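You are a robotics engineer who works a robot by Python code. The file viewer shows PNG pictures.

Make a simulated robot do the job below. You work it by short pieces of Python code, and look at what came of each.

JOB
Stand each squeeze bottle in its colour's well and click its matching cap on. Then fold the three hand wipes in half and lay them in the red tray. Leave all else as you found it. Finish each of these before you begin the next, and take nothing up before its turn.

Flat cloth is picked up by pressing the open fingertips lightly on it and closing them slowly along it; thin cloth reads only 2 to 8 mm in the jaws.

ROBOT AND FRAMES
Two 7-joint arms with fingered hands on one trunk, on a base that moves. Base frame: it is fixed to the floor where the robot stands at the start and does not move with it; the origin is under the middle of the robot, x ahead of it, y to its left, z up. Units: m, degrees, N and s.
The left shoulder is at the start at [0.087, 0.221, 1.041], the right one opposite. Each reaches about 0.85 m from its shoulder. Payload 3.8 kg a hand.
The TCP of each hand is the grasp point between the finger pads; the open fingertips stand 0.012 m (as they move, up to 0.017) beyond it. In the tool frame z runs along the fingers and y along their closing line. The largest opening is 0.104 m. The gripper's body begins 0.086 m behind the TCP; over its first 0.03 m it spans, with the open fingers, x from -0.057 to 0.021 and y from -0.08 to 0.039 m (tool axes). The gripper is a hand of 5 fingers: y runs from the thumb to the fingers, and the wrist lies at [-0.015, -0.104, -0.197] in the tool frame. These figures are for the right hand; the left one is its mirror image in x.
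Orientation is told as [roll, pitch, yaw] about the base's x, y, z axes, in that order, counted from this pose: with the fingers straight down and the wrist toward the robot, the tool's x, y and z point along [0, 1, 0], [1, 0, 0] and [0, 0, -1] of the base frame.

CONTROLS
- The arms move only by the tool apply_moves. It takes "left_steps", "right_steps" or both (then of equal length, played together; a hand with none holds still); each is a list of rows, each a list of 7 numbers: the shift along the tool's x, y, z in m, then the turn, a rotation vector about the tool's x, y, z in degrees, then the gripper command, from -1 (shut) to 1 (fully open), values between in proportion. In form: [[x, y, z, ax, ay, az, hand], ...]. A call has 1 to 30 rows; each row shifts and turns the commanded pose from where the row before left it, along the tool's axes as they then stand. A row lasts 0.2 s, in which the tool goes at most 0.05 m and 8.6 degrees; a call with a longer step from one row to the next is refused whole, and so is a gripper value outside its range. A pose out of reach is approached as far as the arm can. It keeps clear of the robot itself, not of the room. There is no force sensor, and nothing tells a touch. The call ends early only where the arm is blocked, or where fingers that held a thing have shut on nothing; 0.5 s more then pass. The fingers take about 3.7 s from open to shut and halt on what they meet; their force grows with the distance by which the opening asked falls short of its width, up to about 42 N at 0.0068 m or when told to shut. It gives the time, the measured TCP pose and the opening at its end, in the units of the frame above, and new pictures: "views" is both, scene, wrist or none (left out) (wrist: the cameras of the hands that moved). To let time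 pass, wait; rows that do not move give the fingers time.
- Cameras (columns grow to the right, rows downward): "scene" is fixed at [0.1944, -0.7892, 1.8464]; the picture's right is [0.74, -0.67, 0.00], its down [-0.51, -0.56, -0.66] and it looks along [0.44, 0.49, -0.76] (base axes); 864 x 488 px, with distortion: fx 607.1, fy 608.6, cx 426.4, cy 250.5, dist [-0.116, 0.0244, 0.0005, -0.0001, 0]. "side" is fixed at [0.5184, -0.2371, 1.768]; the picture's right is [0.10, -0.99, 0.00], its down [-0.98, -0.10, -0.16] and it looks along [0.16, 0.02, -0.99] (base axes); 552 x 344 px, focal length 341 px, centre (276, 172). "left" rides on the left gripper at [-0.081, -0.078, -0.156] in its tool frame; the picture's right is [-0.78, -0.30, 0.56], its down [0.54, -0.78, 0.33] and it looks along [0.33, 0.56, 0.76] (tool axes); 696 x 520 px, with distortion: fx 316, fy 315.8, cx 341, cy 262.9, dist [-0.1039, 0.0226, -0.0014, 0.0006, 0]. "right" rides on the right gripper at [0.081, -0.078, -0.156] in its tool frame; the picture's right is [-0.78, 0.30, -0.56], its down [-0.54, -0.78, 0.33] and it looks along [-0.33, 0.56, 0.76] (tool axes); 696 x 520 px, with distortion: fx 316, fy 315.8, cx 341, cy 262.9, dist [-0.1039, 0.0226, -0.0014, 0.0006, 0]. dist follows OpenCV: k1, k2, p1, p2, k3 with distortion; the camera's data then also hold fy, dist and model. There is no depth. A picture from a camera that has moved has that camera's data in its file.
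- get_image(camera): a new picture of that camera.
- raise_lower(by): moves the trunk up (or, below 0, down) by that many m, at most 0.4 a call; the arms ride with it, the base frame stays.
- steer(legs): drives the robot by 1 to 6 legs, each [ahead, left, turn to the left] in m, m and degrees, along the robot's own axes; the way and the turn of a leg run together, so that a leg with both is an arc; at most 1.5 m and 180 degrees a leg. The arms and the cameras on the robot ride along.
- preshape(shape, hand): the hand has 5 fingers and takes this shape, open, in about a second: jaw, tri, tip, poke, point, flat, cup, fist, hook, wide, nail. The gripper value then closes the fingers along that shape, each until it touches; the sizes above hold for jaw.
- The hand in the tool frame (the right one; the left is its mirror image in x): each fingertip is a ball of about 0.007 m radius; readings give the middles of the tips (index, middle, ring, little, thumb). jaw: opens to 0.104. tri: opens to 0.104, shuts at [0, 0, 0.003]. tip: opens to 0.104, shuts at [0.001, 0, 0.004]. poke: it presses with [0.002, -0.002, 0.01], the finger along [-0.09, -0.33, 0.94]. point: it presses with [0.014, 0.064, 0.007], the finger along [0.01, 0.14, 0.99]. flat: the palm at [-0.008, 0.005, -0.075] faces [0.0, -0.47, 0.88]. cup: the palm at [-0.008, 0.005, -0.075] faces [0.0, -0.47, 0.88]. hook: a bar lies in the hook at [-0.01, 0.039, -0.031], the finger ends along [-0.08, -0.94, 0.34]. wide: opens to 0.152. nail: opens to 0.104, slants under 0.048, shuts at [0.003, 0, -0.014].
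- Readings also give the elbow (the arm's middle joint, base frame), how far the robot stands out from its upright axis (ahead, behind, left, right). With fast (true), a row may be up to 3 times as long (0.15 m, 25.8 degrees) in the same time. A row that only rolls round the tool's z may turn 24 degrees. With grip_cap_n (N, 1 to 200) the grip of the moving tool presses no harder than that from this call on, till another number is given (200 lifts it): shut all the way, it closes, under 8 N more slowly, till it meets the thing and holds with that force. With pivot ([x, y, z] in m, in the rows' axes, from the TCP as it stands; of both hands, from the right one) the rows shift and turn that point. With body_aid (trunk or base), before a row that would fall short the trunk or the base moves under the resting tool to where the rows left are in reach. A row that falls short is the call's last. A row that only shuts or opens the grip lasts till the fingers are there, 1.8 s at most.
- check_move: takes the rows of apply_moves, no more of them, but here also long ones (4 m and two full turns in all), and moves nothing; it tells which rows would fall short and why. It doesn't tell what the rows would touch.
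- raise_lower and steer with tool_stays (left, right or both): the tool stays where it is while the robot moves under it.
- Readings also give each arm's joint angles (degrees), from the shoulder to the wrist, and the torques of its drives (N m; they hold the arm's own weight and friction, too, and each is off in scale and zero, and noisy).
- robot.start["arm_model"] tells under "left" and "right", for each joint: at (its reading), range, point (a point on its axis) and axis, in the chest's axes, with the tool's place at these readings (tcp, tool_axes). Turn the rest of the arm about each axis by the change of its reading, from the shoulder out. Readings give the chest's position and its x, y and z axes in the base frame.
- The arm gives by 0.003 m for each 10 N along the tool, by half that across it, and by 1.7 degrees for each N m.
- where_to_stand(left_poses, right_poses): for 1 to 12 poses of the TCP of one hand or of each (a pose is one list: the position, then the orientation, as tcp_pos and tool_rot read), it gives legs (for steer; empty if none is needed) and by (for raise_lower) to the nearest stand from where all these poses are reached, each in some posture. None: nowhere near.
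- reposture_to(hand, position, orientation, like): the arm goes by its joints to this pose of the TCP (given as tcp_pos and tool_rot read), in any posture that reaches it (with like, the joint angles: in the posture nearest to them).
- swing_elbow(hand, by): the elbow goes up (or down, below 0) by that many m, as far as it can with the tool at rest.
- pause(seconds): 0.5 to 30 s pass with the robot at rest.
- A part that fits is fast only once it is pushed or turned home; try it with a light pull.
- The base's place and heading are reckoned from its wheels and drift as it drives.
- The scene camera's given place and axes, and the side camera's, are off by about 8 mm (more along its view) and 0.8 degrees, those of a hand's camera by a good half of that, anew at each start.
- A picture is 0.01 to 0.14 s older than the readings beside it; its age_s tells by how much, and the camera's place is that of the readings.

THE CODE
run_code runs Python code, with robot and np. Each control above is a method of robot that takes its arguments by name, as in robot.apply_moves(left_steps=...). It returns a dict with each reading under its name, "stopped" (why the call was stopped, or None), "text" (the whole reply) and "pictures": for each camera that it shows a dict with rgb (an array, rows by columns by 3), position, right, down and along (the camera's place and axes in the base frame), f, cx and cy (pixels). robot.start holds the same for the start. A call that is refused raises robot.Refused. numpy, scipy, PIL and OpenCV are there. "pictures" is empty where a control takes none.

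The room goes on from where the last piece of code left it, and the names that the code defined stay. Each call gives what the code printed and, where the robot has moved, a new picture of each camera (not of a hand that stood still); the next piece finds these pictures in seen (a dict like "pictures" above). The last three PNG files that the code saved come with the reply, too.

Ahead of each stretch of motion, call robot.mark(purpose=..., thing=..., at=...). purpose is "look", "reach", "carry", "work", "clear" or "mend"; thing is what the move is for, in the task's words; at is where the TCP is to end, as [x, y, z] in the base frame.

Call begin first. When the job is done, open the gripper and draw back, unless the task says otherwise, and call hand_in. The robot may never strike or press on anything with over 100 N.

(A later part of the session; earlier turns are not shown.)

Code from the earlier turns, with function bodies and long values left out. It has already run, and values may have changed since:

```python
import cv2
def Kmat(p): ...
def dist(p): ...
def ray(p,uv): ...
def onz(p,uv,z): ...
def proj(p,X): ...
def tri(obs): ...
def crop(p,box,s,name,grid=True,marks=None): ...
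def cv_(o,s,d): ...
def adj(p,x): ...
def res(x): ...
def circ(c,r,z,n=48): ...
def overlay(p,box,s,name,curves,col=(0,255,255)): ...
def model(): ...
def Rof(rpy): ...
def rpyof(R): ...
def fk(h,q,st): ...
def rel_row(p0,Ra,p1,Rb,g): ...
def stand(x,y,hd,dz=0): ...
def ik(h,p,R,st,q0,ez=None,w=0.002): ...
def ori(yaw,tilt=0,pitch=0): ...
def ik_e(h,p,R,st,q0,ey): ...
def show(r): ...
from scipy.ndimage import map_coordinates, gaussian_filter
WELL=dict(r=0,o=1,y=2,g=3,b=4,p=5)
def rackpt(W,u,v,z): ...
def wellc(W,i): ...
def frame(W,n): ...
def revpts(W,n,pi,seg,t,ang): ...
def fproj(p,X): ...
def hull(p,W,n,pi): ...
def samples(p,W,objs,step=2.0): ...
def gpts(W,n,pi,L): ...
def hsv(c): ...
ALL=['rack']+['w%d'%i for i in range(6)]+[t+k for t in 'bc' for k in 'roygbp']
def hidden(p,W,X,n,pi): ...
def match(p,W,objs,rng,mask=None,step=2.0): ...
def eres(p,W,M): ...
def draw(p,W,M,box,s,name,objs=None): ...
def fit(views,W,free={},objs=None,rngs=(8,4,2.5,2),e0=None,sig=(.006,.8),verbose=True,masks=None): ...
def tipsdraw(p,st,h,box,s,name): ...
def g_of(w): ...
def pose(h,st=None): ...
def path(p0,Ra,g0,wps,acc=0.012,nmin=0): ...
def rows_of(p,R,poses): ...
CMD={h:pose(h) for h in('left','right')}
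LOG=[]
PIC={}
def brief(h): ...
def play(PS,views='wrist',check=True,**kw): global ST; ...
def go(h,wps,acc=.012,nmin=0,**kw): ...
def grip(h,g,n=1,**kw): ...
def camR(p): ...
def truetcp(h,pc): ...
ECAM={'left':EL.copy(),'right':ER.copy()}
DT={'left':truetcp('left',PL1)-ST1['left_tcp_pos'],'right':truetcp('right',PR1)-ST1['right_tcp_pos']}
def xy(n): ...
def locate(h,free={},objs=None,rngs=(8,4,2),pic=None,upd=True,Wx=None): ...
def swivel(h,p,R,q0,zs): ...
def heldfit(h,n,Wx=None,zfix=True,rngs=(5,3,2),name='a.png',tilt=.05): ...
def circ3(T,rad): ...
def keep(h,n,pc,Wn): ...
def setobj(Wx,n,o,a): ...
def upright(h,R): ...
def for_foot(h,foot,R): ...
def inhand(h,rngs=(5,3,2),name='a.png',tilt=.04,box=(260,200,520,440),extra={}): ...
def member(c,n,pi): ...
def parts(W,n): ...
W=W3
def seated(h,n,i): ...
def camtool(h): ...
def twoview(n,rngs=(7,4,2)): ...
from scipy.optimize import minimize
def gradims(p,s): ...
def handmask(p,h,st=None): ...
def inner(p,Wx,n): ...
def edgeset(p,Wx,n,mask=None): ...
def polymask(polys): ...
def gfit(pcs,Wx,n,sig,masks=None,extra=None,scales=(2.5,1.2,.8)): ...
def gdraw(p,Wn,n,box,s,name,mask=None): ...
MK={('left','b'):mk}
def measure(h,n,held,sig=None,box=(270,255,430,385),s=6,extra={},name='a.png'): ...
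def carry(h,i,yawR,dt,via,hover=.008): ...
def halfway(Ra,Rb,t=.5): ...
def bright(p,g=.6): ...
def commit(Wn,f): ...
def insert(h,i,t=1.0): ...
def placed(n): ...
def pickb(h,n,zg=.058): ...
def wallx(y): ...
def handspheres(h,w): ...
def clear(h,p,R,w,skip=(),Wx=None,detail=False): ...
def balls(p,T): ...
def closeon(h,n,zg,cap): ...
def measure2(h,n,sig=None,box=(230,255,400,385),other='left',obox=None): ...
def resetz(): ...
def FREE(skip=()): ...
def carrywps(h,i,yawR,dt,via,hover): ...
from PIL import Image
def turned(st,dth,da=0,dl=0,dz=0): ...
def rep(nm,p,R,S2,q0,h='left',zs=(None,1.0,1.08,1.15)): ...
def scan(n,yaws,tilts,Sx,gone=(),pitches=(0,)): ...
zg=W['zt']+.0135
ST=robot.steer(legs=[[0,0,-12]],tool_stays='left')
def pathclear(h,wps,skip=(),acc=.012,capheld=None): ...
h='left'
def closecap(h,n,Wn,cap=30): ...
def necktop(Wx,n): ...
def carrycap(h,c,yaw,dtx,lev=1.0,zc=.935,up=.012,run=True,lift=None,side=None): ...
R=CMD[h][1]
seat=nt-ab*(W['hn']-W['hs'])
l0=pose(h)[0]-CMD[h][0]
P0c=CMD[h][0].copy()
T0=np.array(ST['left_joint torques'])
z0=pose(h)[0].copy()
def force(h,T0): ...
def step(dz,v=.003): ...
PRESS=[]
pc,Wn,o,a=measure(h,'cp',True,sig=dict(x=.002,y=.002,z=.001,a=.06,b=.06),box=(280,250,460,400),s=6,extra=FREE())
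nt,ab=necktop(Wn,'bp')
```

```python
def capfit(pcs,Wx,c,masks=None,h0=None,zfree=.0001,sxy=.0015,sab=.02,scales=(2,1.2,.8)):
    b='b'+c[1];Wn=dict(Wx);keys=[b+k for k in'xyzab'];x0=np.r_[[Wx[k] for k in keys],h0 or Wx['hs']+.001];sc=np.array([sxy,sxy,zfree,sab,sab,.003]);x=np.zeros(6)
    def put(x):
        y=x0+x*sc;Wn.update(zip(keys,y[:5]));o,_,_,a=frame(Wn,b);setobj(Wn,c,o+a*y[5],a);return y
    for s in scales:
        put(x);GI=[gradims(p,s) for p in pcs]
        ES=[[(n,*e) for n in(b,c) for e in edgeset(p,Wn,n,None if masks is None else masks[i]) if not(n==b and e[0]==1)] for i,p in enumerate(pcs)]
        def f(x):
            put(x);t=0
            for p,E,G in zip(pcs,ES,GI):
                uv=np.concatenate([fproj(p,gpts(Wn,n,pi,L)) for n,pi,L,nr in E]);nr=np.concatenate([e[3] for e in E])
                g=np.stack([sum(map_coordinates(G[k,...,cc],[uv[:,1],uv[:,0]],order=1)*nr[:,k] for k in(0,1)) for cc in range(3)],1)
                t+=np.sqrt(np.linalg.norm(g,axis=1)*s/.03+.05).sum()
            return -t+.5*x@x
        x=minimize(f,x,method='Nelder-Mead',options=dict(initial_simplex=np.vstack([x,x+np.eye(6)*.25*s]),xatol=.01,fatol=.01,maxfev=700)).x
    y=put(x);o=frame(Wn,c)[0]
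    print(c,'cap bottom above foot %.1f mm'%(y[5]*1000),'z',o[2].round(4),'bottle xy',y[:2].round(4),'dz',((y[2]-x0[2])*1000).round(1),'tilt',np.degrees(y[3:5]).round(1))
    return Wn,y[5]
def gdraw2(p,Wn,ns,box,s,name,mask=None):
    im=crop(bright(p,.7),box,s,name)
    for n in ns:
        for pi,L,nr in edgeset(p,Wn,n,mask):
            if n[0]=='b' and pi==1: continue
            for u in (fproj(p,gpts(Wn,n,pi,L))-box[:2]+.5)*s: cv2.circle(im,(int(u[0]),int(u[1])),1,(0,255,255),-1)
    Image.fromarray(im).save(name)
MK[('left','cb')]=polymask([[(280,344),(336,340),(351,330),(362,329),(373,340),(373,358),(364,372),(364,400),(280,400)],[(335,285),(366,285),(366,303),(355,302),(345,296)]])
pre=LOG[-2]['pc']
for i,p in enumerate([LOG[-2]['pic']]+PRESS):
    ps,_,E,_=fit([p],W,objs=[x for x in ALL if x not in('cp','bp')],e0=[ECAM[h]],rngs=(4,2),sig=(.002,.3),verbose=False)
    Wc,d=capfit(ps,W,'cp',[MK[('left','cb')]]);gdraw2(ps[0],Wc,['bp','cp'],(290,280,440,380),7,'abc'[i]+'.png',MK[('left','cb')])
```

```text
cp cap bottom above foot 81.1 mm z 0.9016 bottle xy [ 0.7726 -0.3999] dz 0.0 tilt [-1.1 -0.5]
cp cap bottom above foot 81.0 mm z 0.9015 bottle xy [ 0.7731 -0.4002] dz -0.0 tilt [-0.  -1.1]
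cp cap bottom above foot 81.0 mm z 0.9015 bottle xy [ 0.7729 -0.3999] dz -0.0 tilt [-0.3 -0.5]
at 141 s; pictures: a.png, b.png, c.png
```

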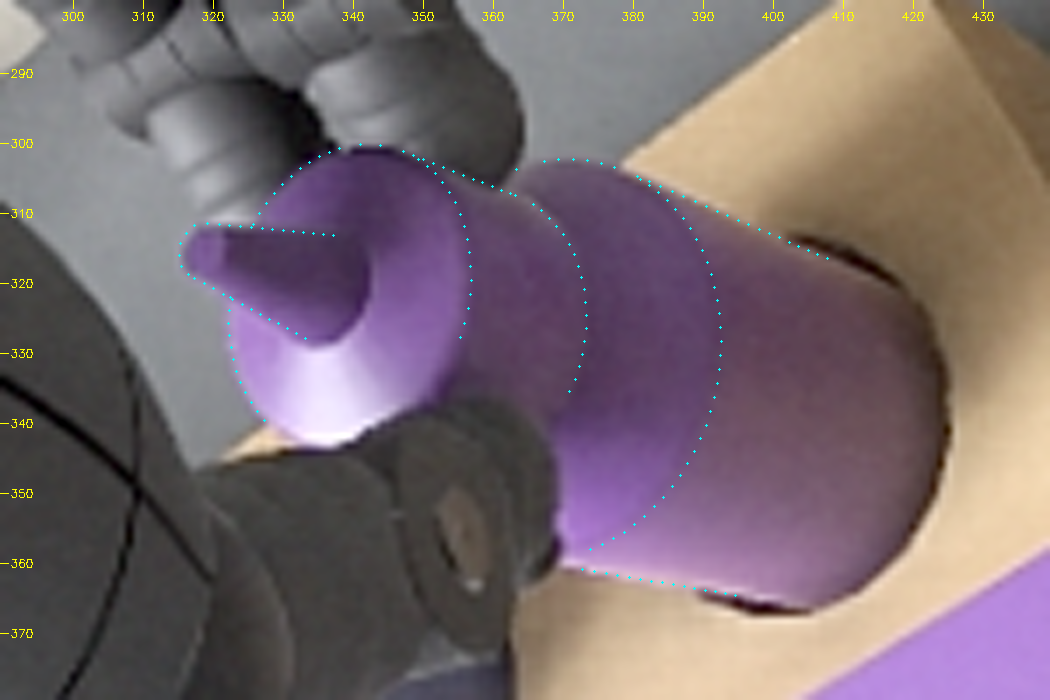

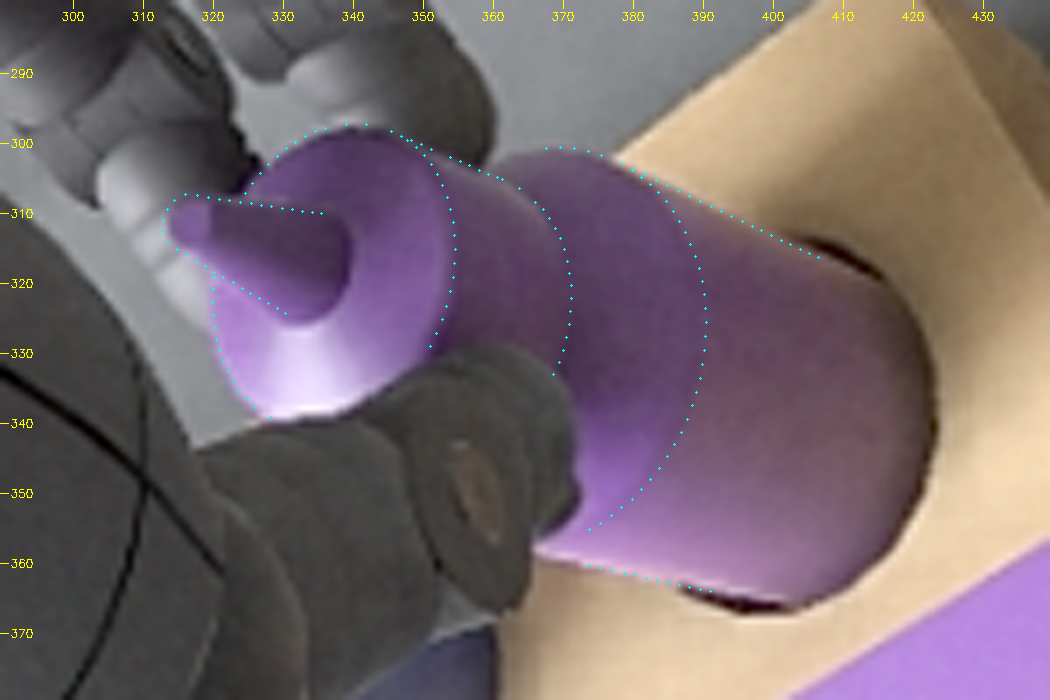

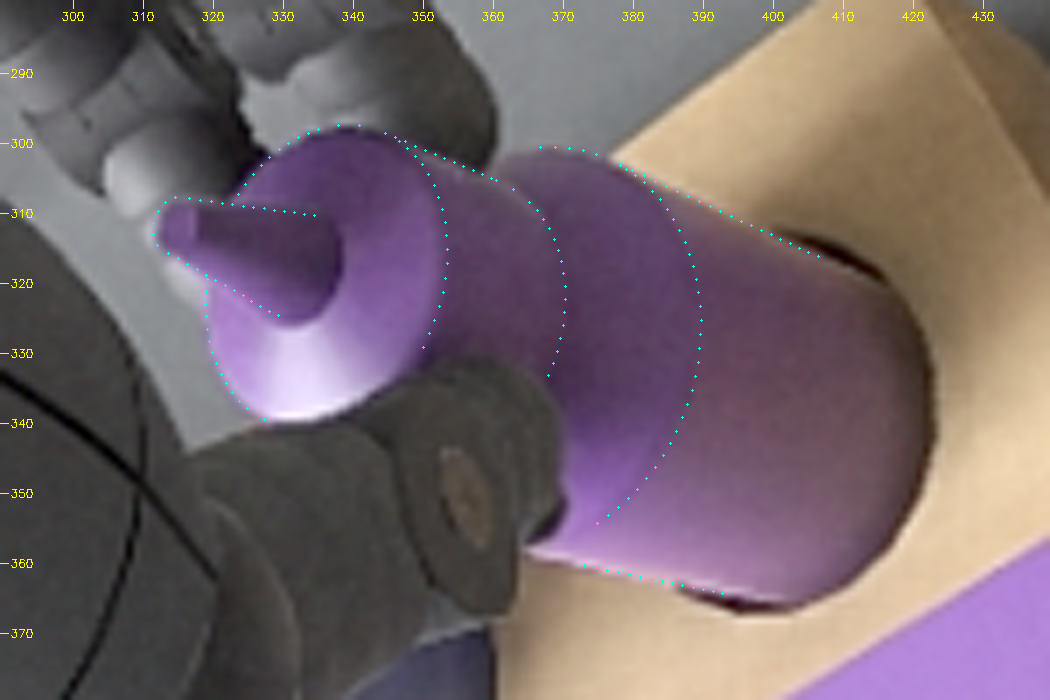

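```python
def depth(c,name='a.png',**kw):
    b='b'+c[1];ps,_,E,_=fit([PIC[h]],W,objs=[x for x in ALL if x not in(c,b)],e0=[ECAM[h]],rngs=(4,2),sig=(.002,.3),verbose=False)
    Wc,d=capfit(ps,W,c,[MK[('left','cb')]],**kw);gdraw2(ps[0],Wc,[b,c],(290,280,440,380),7,name,MK[('left','cb')]);return Wc,d,ps[0]
def step(dz,v=.003,**kw):
    go(h,[(P0c+[0,0,dz],None,None,v)],**kw)
    print('  cmd',dz*1000,'moved',((pose(h)[0]-z0)*1000).round(1),'F',round(force(h,T0),1),ST['left_joint torques'],[ST['left_fingertips'][i] for i in(0,1,4)])
step(-.018,grip_cap_n=42);Wc,d,pc=depth('cp','a.png')
if d>.080 and pose(h)[0][2]-z0[2]>-.007:
    step(-.024);Wc,d,pc=depth('cp','b.png')
```

```text
left tcp [0.7812, -0.4031, 0.9016] [3.2, -2.5, -7.9] w 0.0144 elbow [0.5589, -0.0869, 1.071] q [111.9, -14.7, -91.3, 43.4, 58.8, -80.3, 67.9] lag [-1.6  2.  13.6] chest [0.2216, -0.1015, 1.0535] t 141.4
  cmd -18.0 moved [-0.8  0.9 -4.4] F -20.5 [6.37, 0.18, 0.91, 0.45, 1.34, -0.33, -0.16] [[-0.01, 0.0141, 0.0028], [0.0109, 0.0125, 0.0027], [-0.0018, -0.014, 0.0001]]
cp cap bottom above foot 79.2 mm z 0.8997 bottle xy [ 0.7734 -0.4   ] dz -0.0 tilt [ 0.9 -0. ]
at 141 s; pictures: scene, side, a.png
```

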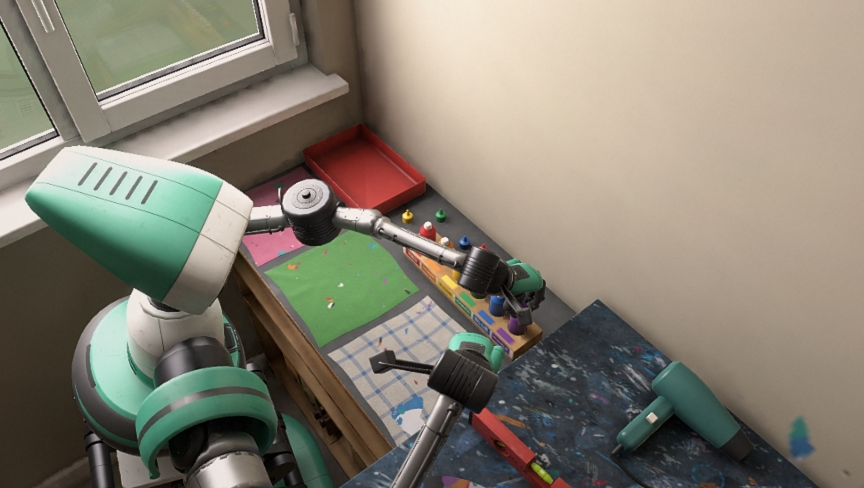

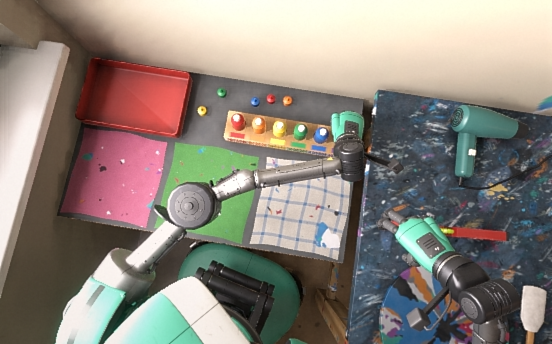

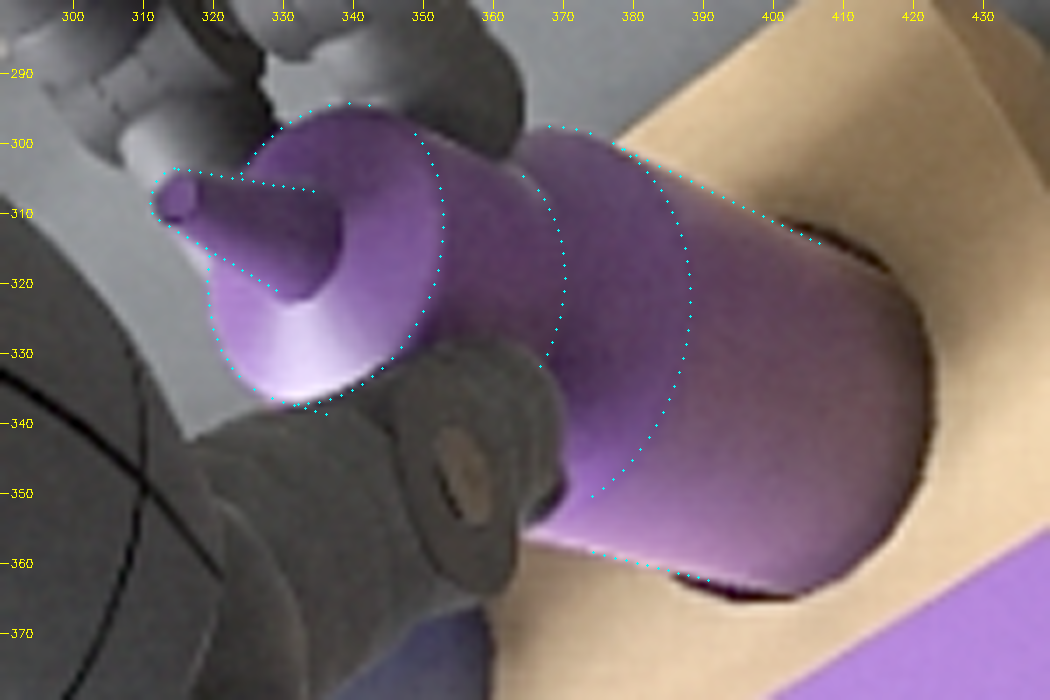

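```python
play({h:[(P0c+[0,0,d],R,-1) for d in(-.021,-.022,-.018,-.011,-.005,-.001,.0015,.002)]})
print('moved',((pose(h)[0]-z0)*1000).round(1),'F',round(force(h,T0),1))
Wc,d,pc=depth('cp','a.png',zfree=.004,h0=.0795)
```

```text
left tcp [0.7826, -0.404, 0.9087] [3.4, -1.7, -8.0] w 0.0144 elbow [0.558, -0.0888, 1.075] q [112.6, -15.1, -90.0, 42.3, 59.1, -81.3, 66.5] lag [-0.2  1.1  0.7] chest [0.2245, -0.103, 1.053] t 143.5
moved [0.6 0.  2.7] F 1.7
cp cap bottom above foot 81.1 mm z 0.9049 bottle xy [ 0.7748 -0.4004] dz 3.3 tilt [ 2.8 -1.4]
at 143 s; pictures: scene, left, side, a.png
```

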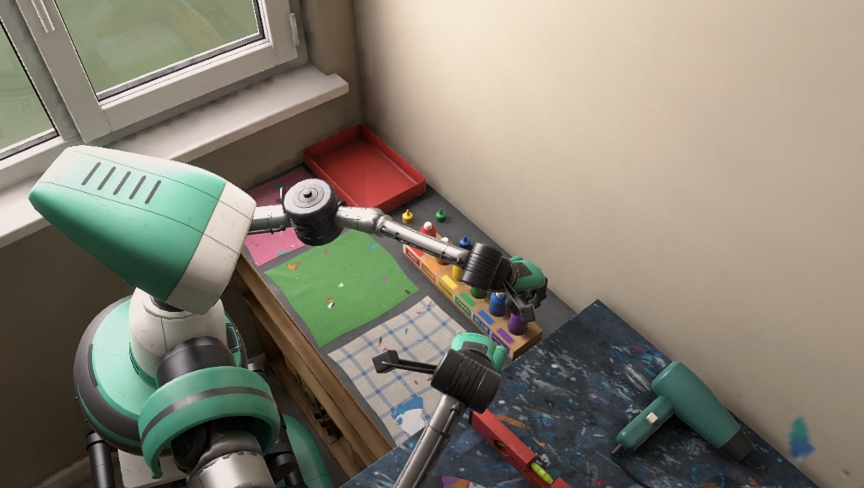

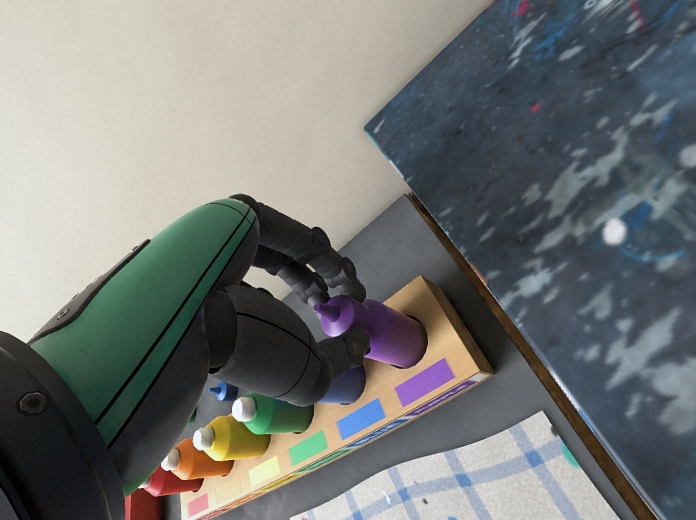

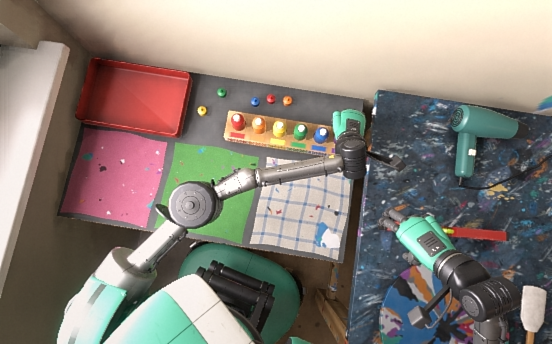

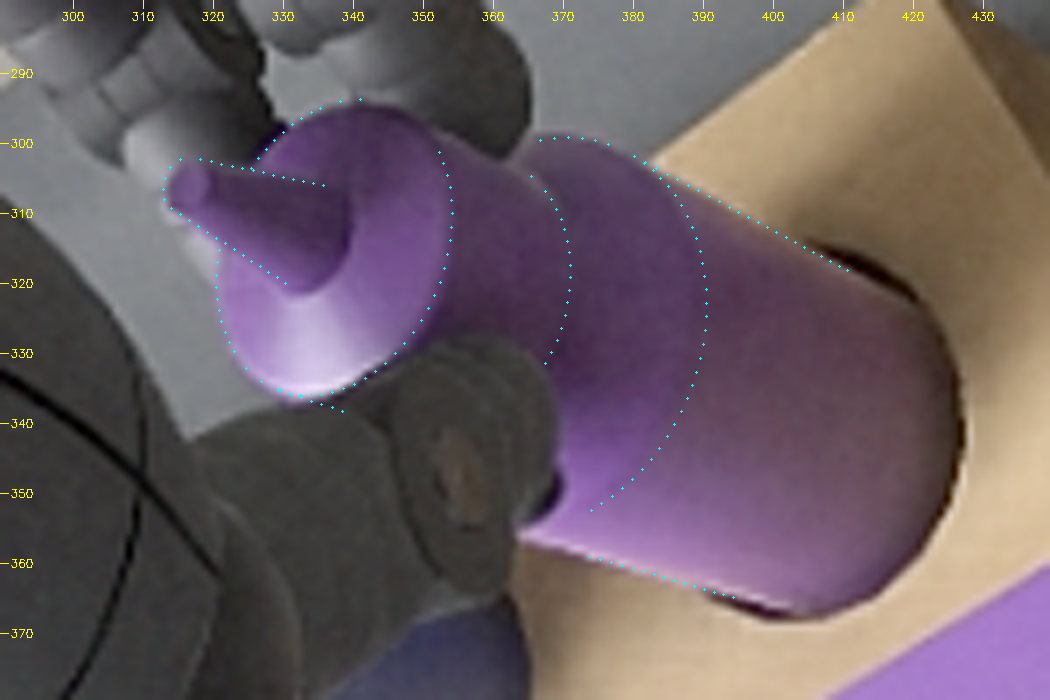

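```python
def inchest(st,h): 
    C=np.array(st['chest axes']).T;return C.T@(np.array(st[h+'_tcp_pos'])-st['chest position']),C
for L in LOG[-3:]:
    v,C=inchest(L['st'],h);print(L['st']['clock'],L['st'][h+'_tcp_pos'],(C@v).round(4),v.round(4),np.degrees(np.arcsin(C[2,0])).round(2),np.degrees(np.arcsin(C[2,1])).round(2),L['st'][h+'_joint torques'])
v,C=inchest(ST,h);print(v.round(4),np.degrees(np.arcsin(C[2,0])).round(2))
q=np.array(ST[h+'_joint angles']);pp,RR,pts,axs=fk(h,q,ST);print(np.cross(axs,pp-pts).round(3))
ims=[crop(bright(p,.6),(300,285,410,370),5,'t.png') for p in [LOG[-2]['pic'],PRESS[1],PIC[h]]]
Image.fromarray(np.hstack(ims)).save('a.png')
```

```text
137.4 [0.7822, -0.4029, 0.9276] [ 0.558  -0.2998 -0.1262] [ 0.6316 -0.1284  0.0416] -15.37 -0.46 [18.81, 1.27, 4.58, 0.1, -0.71, 0.31, -0.08]
138.9 [0.782, -0.404, 0.906] [ 0.5576 -0.301  -0.1474] [ 0.6372 -0.1294  0.0215] -15.4 -0.46 [18.36, 0.51, 4.94, -0.38, -0.56, 0.14, -0.09]
140.8 [0.7816, -0.4037, 0.903] [ 0.559  -0.3014 -0.1503] [ 0.6395 -0.1293  0.0177] -15.27 -0.47 [9.34, -0.26, 2.13, -0.63, 0.87, -0.95, -0.35]
[ 0.6368 -0.1293  0.0248] -15.41
[[ 0.132 -0.039  0.581]
 [ 0.492  0.439  0.042]
 [-0.13  -0.17   0.184]
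 [-0.315 -0.205 -0.03 ]
 [-0.188 -0.06  -0.099]
 [ 0.04  -0.213  0.041]
 [ 0.007 -0.037  0.007]]
at 143 s; pictures: t.png, a.png
```

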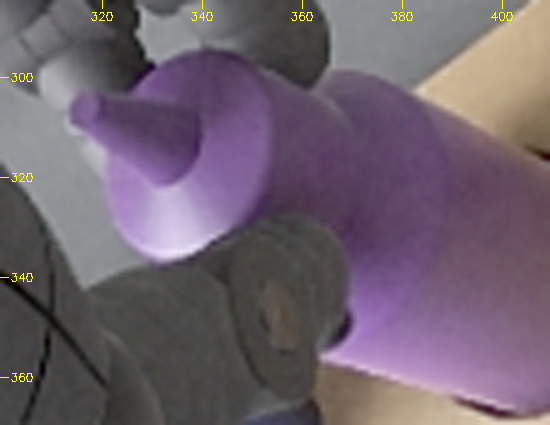

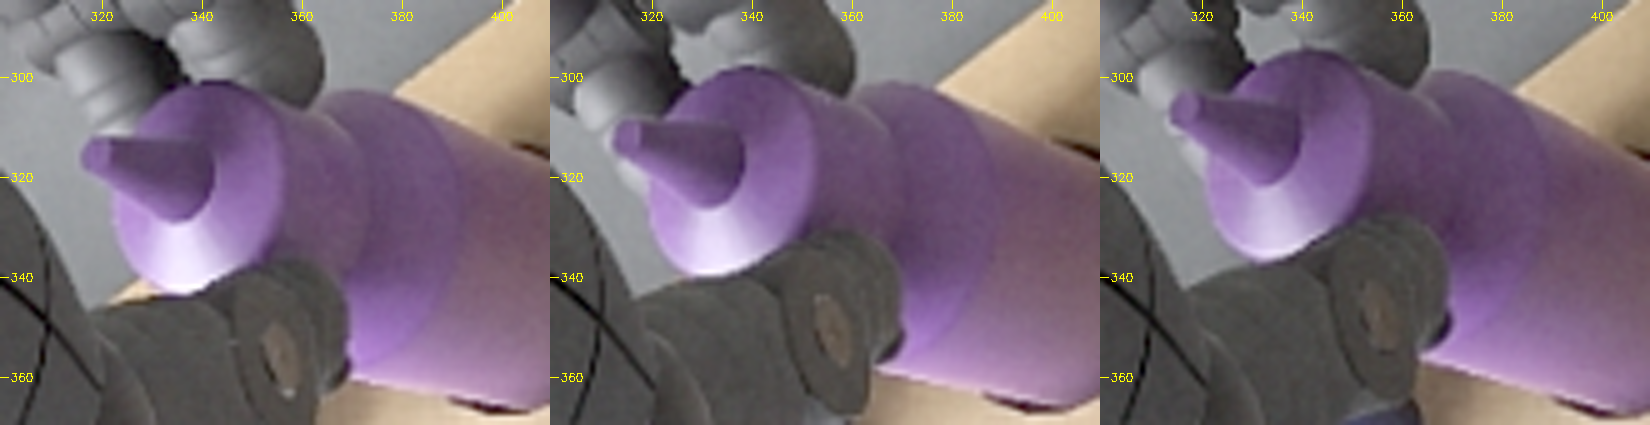

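```python
step(-.027,v=.005);Wc,d,pc=depth('cp','a.png');PRESS.append(PIC[h])
if not ST['stopped'] and pose(h)[0][2]-z0[2]>-.008:
    step(-.033);Wc,d,pc=depth('cp','b.png');PRESS.append(PIC[h])
```

```text
left tcp [0.7805, -0.4046, 0.8996] [3.1, -3.1, -8.2] w 0.0144 elbow [0.5599, -0.0871, 1.0679] q [111.0, -14.7, -90.5, 43.6, 57.1, -80.0, 68.0] lag [-2.3  0.5 20.6] chest [0.22, -0.1011, 1.054] t 145.1
  cmd -27.0 moved [-1.5 -0.6 -6.4] F -34.7 [-2.12, 1.39, -1.72, -0.13, 2.51, -1.37, -0.29] [[-0.0086, 0.0145, 0.0037], [0.0114, 0.0137, 0.003], [-0.0002, -0.0116, 0.0011]]
cp cap bottom above foot 79.8 mm z 0.9002 bottle xy [ 0.7739 -0.4012] dz -0.0 tilt [ 0.  -0.5]
STOPPED stopped in row 2 (left hand): the arm was blocked; the commanded pose is now the measured one
left tcp [0.7837, -0.4068, 0.9013] [3.0, -3.5, -8.2] w 0.0137 elbow [0.5599, -0.0871, 1.0679] q [111.4, -14.5, -90.0, 44.0, 56.4, -80.3, 68.2] lag [0. 0. 0.] chest [0.224, -0.1028, 1.0527] t 146.3
  cmd -33.0 moved [ 1.7 -2.8 -4.7] F -7.4 [13.99, 1.25, 3.16, -0.65, -0.23, -0.01, -0.16] [[-0.0088, 0.0157, 0.0054], [0.0114, 0.0137, 0.003], [-0.0016, -0.0105, -0.0001]]
cp cap bottom above foot 85.6 mm z 0.9061 bottle xy [ 0.7691 -0.4023] dz -0.0 tilt [0.5 1. ]
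at 146 s; pictures: scene, left, side, a.png, b.png
```

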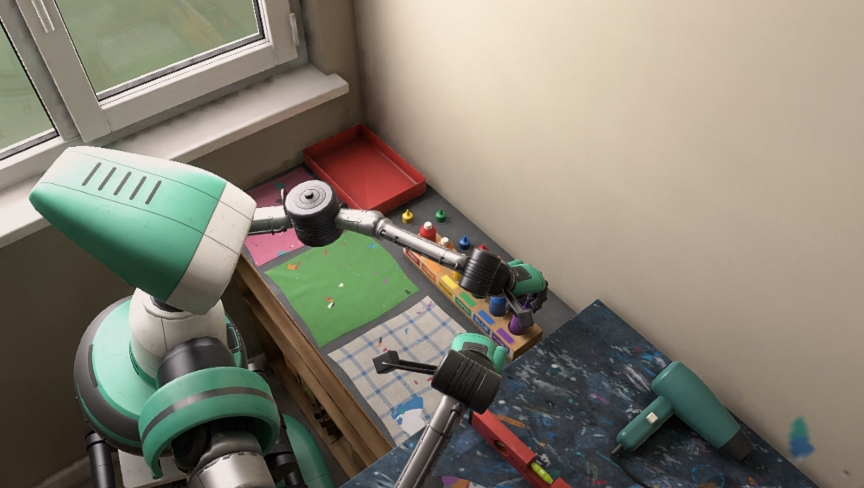

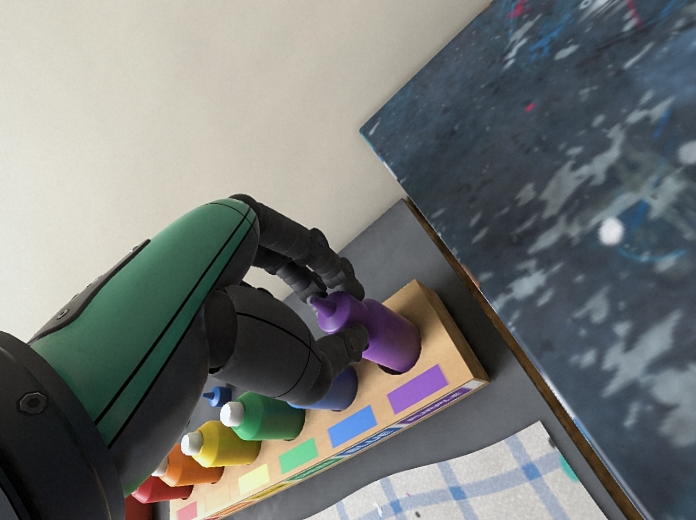

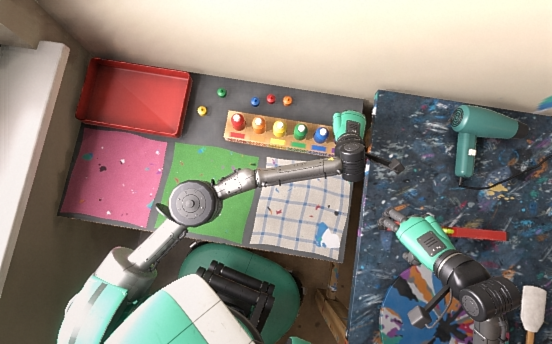

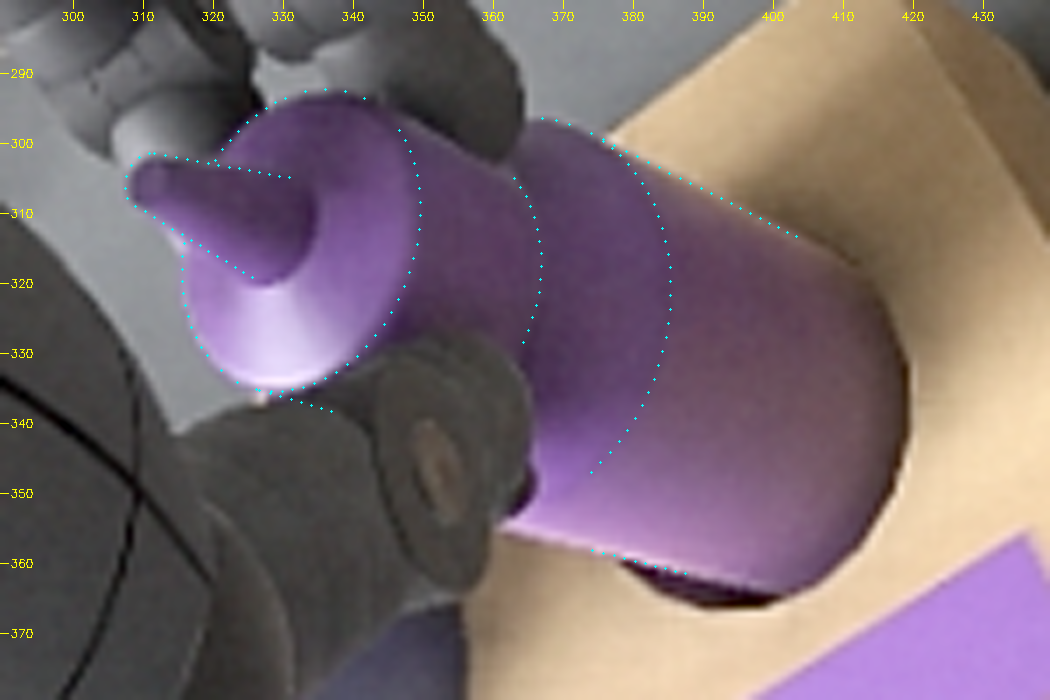

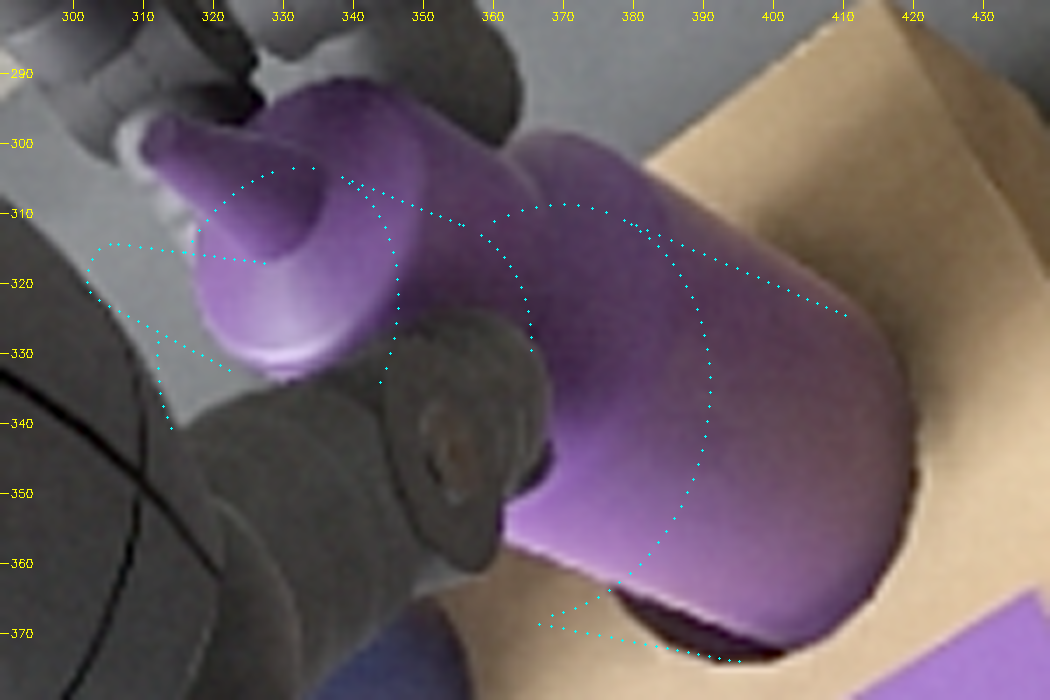

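```python
pc,Wn,M=locate(h,objs=[x for x in ALL if x not in('cp','bp')],free=dict(rx=.0015,ry=.0015,ra=.008),upd=False);print('rack',Wn['rx'],Wn['ry'],np.degrees(Wn['ra']),'was',W['rx'],W['ry'],np.degrees(W['ra']))
Wx=dict(Wn);Wx['bpx']+=.0055;Wx['bpy']-=.003;Wx['bpa']=.10;Wx['bpb']=-.04
Wc,d=capfit([pc],Wx,'cp',[MK[('left','cb')]],sxy=.002,sab=.04,scales=(3,2,1.2,.8));gdraw2(pc,Wc,['bp','cp'],(290,280,440,380),7,'a.png',MK[('left','cb')])
print('well',wellc(Wn,5),'foot',frame(Wc,'bp')[0],'cap',frame(Wc,'cp')[0])
```

```text
cam [-4.4  6.3 -4.9] [ 0.69 -1.08  0.47] n 285 mad 0.24
true tcp [ 0.7752 -0.4036  0.9088] d told [-8.5  3.2  7.5] d cmd [-8.5  3.2  7.5]
rack 0.7812908141428069 -0.25791517878691506 -3.5985007920900602 was 0.7811605441270855 -0.2582700497551922 -3.578085647637727
cp cap bottom above foot 79.4 mm z 0.8998 bottle xy [ 0.7768 -0.4029] dz -0.0 tilt [ 5.4 -1.9]
well [ 0.7723 -0.4002  0.8486] foot [ 0.7711 -0.401   0.8208] cap [ 0.7786 -0.4035  0.8998]
at 146 s; pictures: a.png
```

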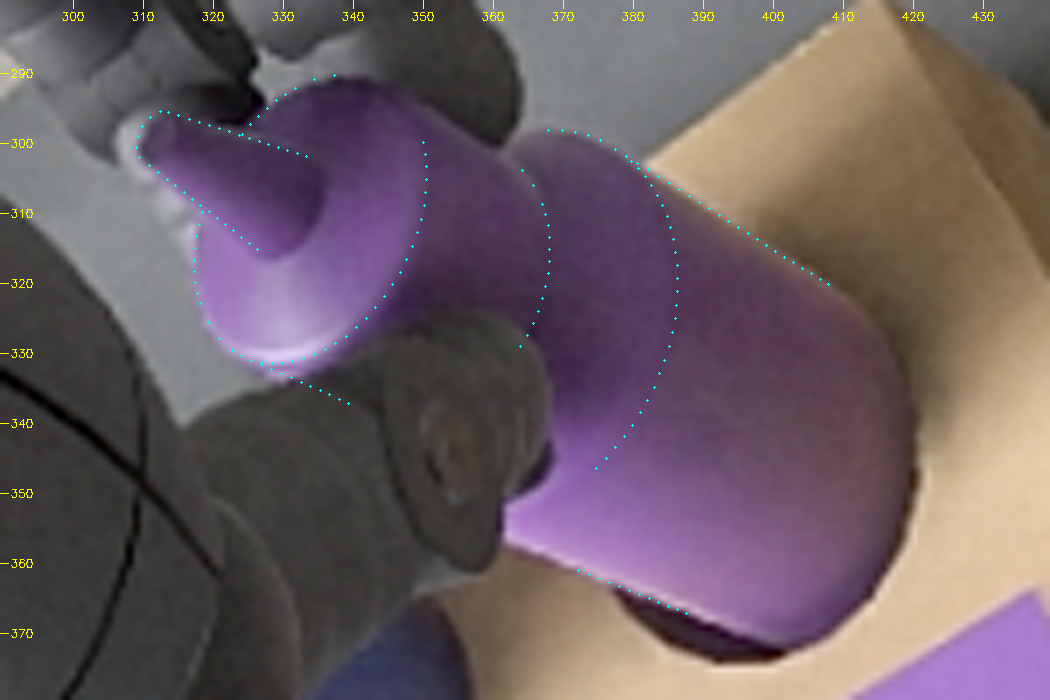

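```python
def seatcap(c,centre=False):
    b='b'+c[1]
    if centre: setobj(W,b,np.r_[wellc(W,WELL[c[1]])[:2],.8205],np.array([0,0,1.]))
    o,_,_,a=frame(W,b);setobj(W,c,o+a*.0795,a)
seatcap('cp',True);DT[h]=np.array([-.009,.003,.0075])
robot.mark(purpose='clear',thing='purple cap',at=[float(v) for v in CMD[h][0]+[-.0055,.003,.04]])
p=CMD[h][0]+[-.0055,.003,.002];R=CMD[h][1]
play({h:[(p,R,-1),(p,R,g_of(.038))]},check=False,grip_cap_n=30)
def reachwps(c,yaw,tilt,dtx,hover=.004,zc=.955,pitch=0):
    R=ori(yaw,tilt,pitch);tg=np.r_[xy(c),zg+hover]-np.array(dtx);tg[:2]-=R[:2,2]*(hover+.0035);p0=CMD[h][0]
    z=zc-dtx[2]
    return [(np.r_[p0[:2],z],None,None,.02,.022),(np.r_[tg[:2],z],R,g_of(.037),.045,.05),(tg+[0,0,.04],R,None,.03,.0),(tg,R,None,.015,0)]
dtx=(-.0105,-.001,.008);wps=reachwps('cb',45,0,dtx);pathclear(h,wps)
pc,Wn,M=locate(h,objs=[x for x in ALL if x not in('cp','bp')],upd=False)
Wc,d=capfit([pc],W,'cp',[None],sxy=.002,sab=.04,scales=(3,2,1.2,.8));gdraw2(pc,Wc,['bp','cp'],(290,280,440,380),7,'a.png')
```

```text
left tcp [0.7792, -0.4039, 0.8961] [3.2, -3.1, -8.1] w 0.0389 elbow [0.5639, -0.081, 1.067] q [110.9, -13.2, -90.2, 46.9, 56.1, -81.2, 69.6] lag [ 1.  -0.1 -7.2] chest [0.2244, -0.1031, 1.0531] t 148.6
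16 rows; clear [('cb', 1.9), ('cp', 5.6), ('table', 9.0), ('bp', 12.1), ('rack', 15.6)]
cam [-5.   6.2 -4.1] [ 0.58 -1.07  0.48] n 220 mad 0.29
true tcp [ 0.77   -0.4011  0.904 ] d told [-9.2  2.8  7.9] d cmd [-8.2  2.7  0.7]
cp cap bottom above foot 79.0 mm z 0.8995 bottle xy [ 0.7731 -0.4006] dz -0.0 tilt [1.  0.4]
at 149 s; pictures: scene, left, side, a.png
```

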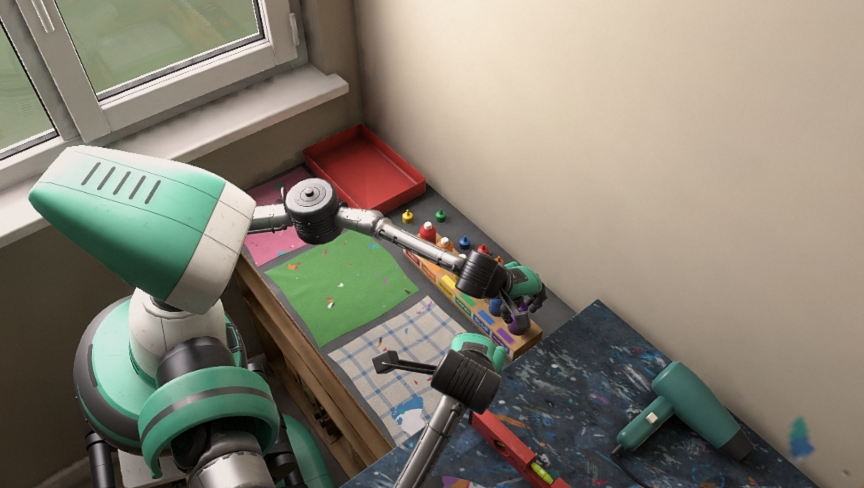

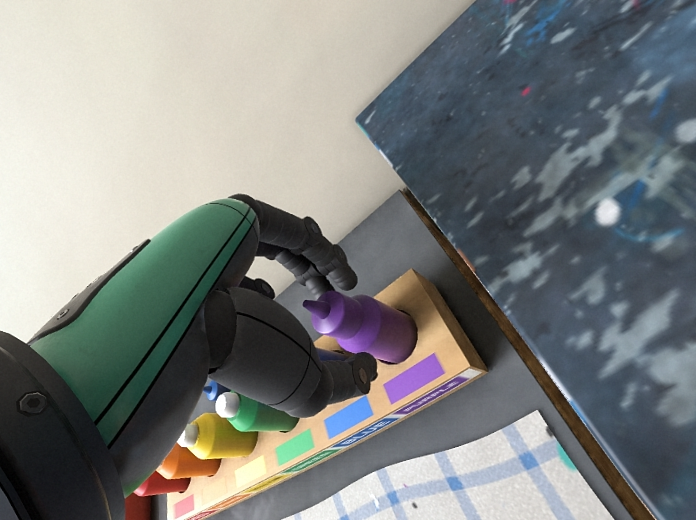

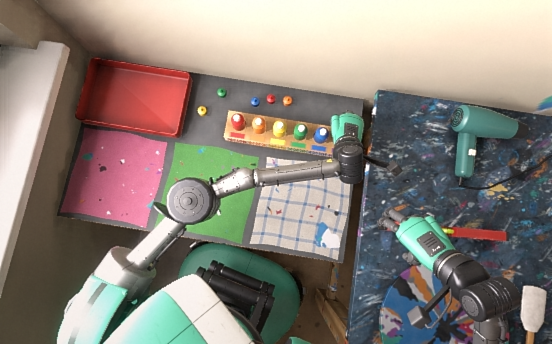

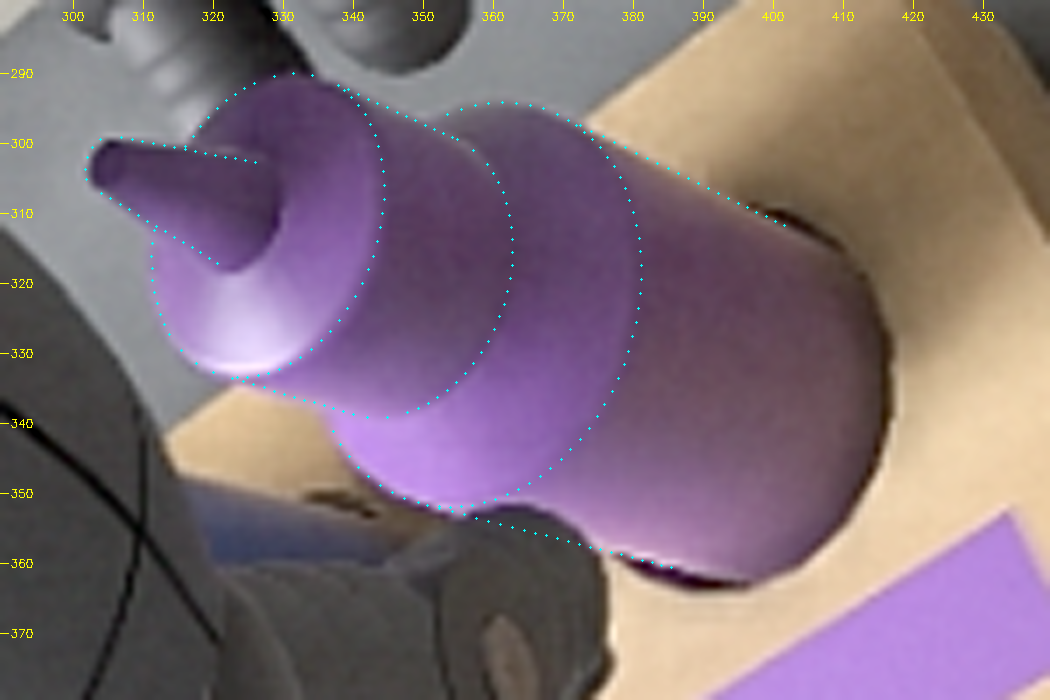

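```python
p,R=pose(h);CMD[h]=(p-np.array([-.0003,.0008,-.0002]),R);DT[h]=np.array([-.0093,.0035,.0075])
dtx=np.array((-.010,-.0005,.0075));wps=reachwps('cb',45,0,dtx)
robot.mark(purpose='reach',thing='blue cap',at=[float(v) for v in wps[-1][0]])
go(h,wps)
def atcap(c):
    global pc,Wn,M
    pc,Wn,M=locate(h,free={c+'x':.001,c+'y':.001});R=CMD[h][1]
    print('cap from tcp (tool)',(R.T@(np.r_[Wn[c+'x'],Wn[c+'y'],zg]-truetcp(h,pc))*1000).round(1),clear(h,truetcp(h,pc),R,ST[h+'_width'],detail=True))
    draw(pc,Wn,M,(270,240,470,400),5,'a.png')
atcap('cb')
```

```text
left tcp [0.8817, -0.1496, 0.8196] [-0.1, -0.1, 44.8] w 0.0389 elbow [0.6171, 0.0519, 1.0319] q [104.0, 15.1, -92.4, 60.3, 54.2, -97.6, 104.9] lag [0.5 0.7 0.7] chest [0.2245, -0.103, 1.053] t 153.2
cam [-11.    4.3  -2.6] [ 0.99 -1.09  0.23] n 60 mad 0.68
true tcp [ 0.8746 -0.1506  0.8292] d told [-7.1 -1.   9.6] d cmd [-6.7 -0.4 10.3]
cap from tcp (tool) [ 2.  -1.5  6.8] [('cb', 4.4), ('table', 12.3), ('wall', 16.5), ('rack', 17.5)]
at 153 s; pictures: scene, left, side, a.png
```

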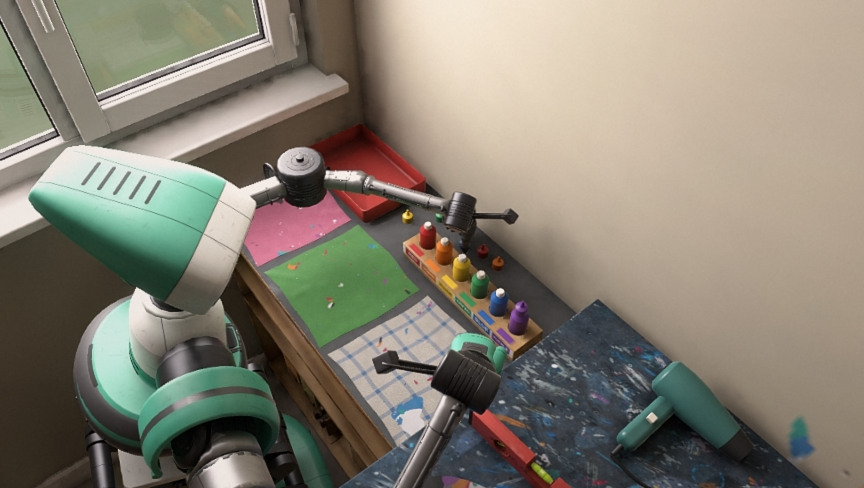

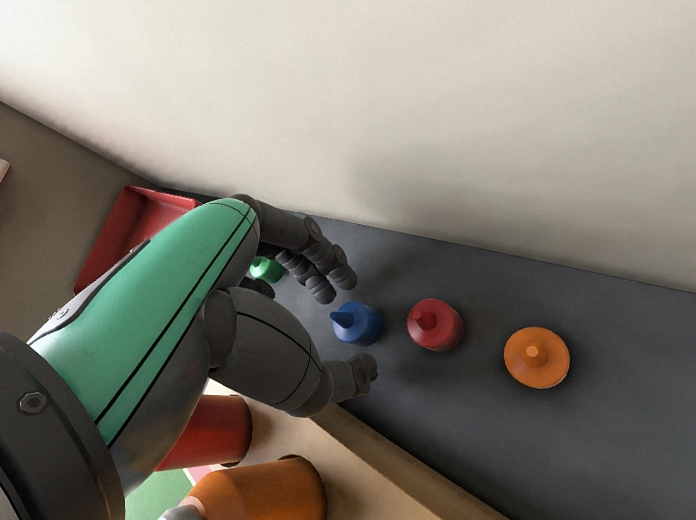

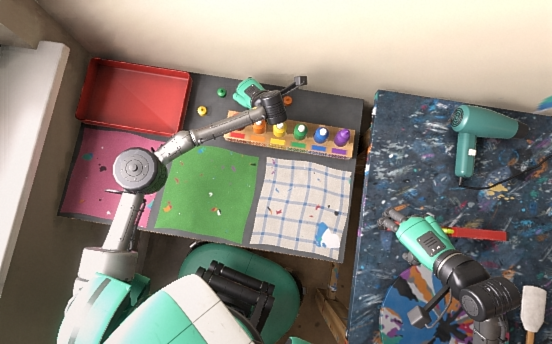

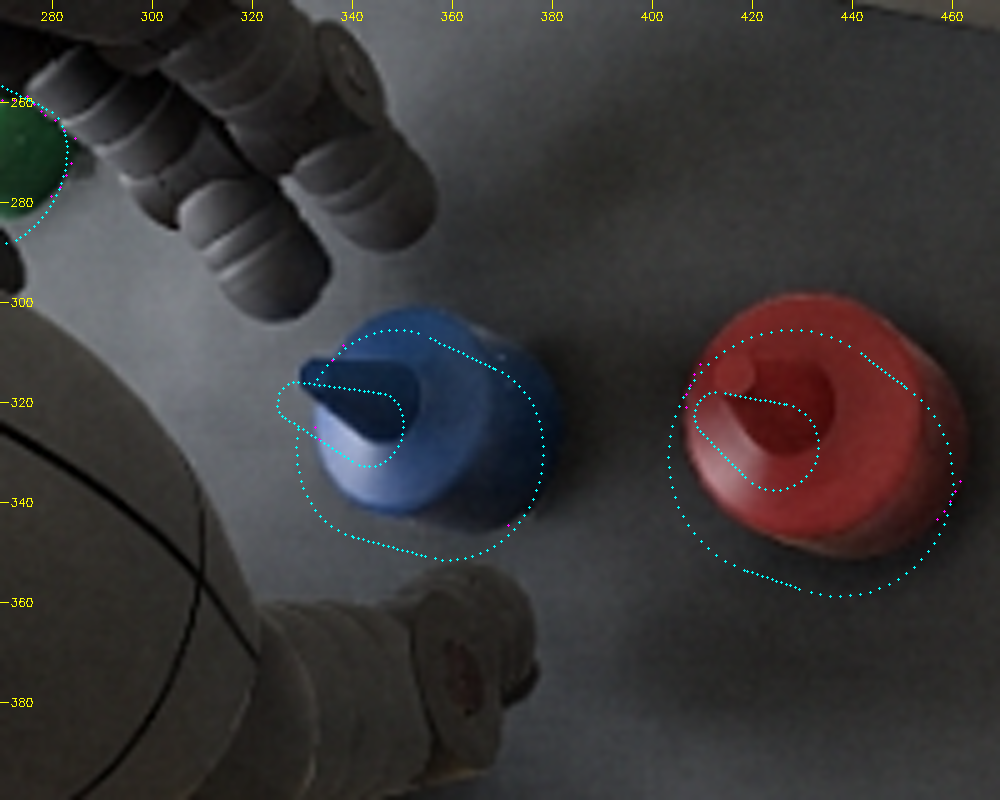

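```python
LOG.pop()
def rotmodel(h):
    A=[];b=[]
    for L in LOG:
        if L['h']!=h: continue
        A.append(np.c_[camR(L['pic']),np.eye(3)]);b.append(L['E'][3:])
    A=np.vstack(A);b=np.concatenate(b);x=np.linalg.solve(A.T@A+np.diag([1e-4]*3+[.05]*3),A.T@b);print('res',np.degrees(np.median(abs(A@x-b))).round(2),np.degrees(x).round(2));return x
RM={k:rotmodel(k) for k in('left','right')}
def init_ecam(h,dtx,pic=None):
    p=pic or PIC[h];e=np.r_[0,0,0,camR(p)@RM[h][:3]+RM[h][3:]]
    e[:3]=np.array(ST[h+'_tcp_pos'])+dtx-truetcp(h,adj(p,e));ECAM[h]=e
init_ecam(h,dtx);print((ECAM[h][:3]*1000).round(1),np.degrees(ECAM[h][3:]).round(2))
atcap('cb')
```

```text
res 0.1 [-0.51 -1.   -0.4  -0.06 -0.48 -0.63]
res 0.1 [ 0.04 -0.08  0.51  0.5  -0.08 -0.3 ]
[-11.5   5.7  -4.1] [ 0.63 -0.17  0.29]
cam [-12.1   4.6  -2.2] [ 0.95 -0.04  0.34] n 286 mad 0.21
true tcp [ 0.8706 -0.1504  0.8295] d told [-11.1  -0.8   9.9] d cmd [-10.6  -0.1  10.7]
cap from tcp (tool) [-1.1 -0.   7.2] [('cb', 7.0), ('table', 12.7), ('rack', 13.7), ('wall', 20.5)]
at 153 s; pictures: a.png
```

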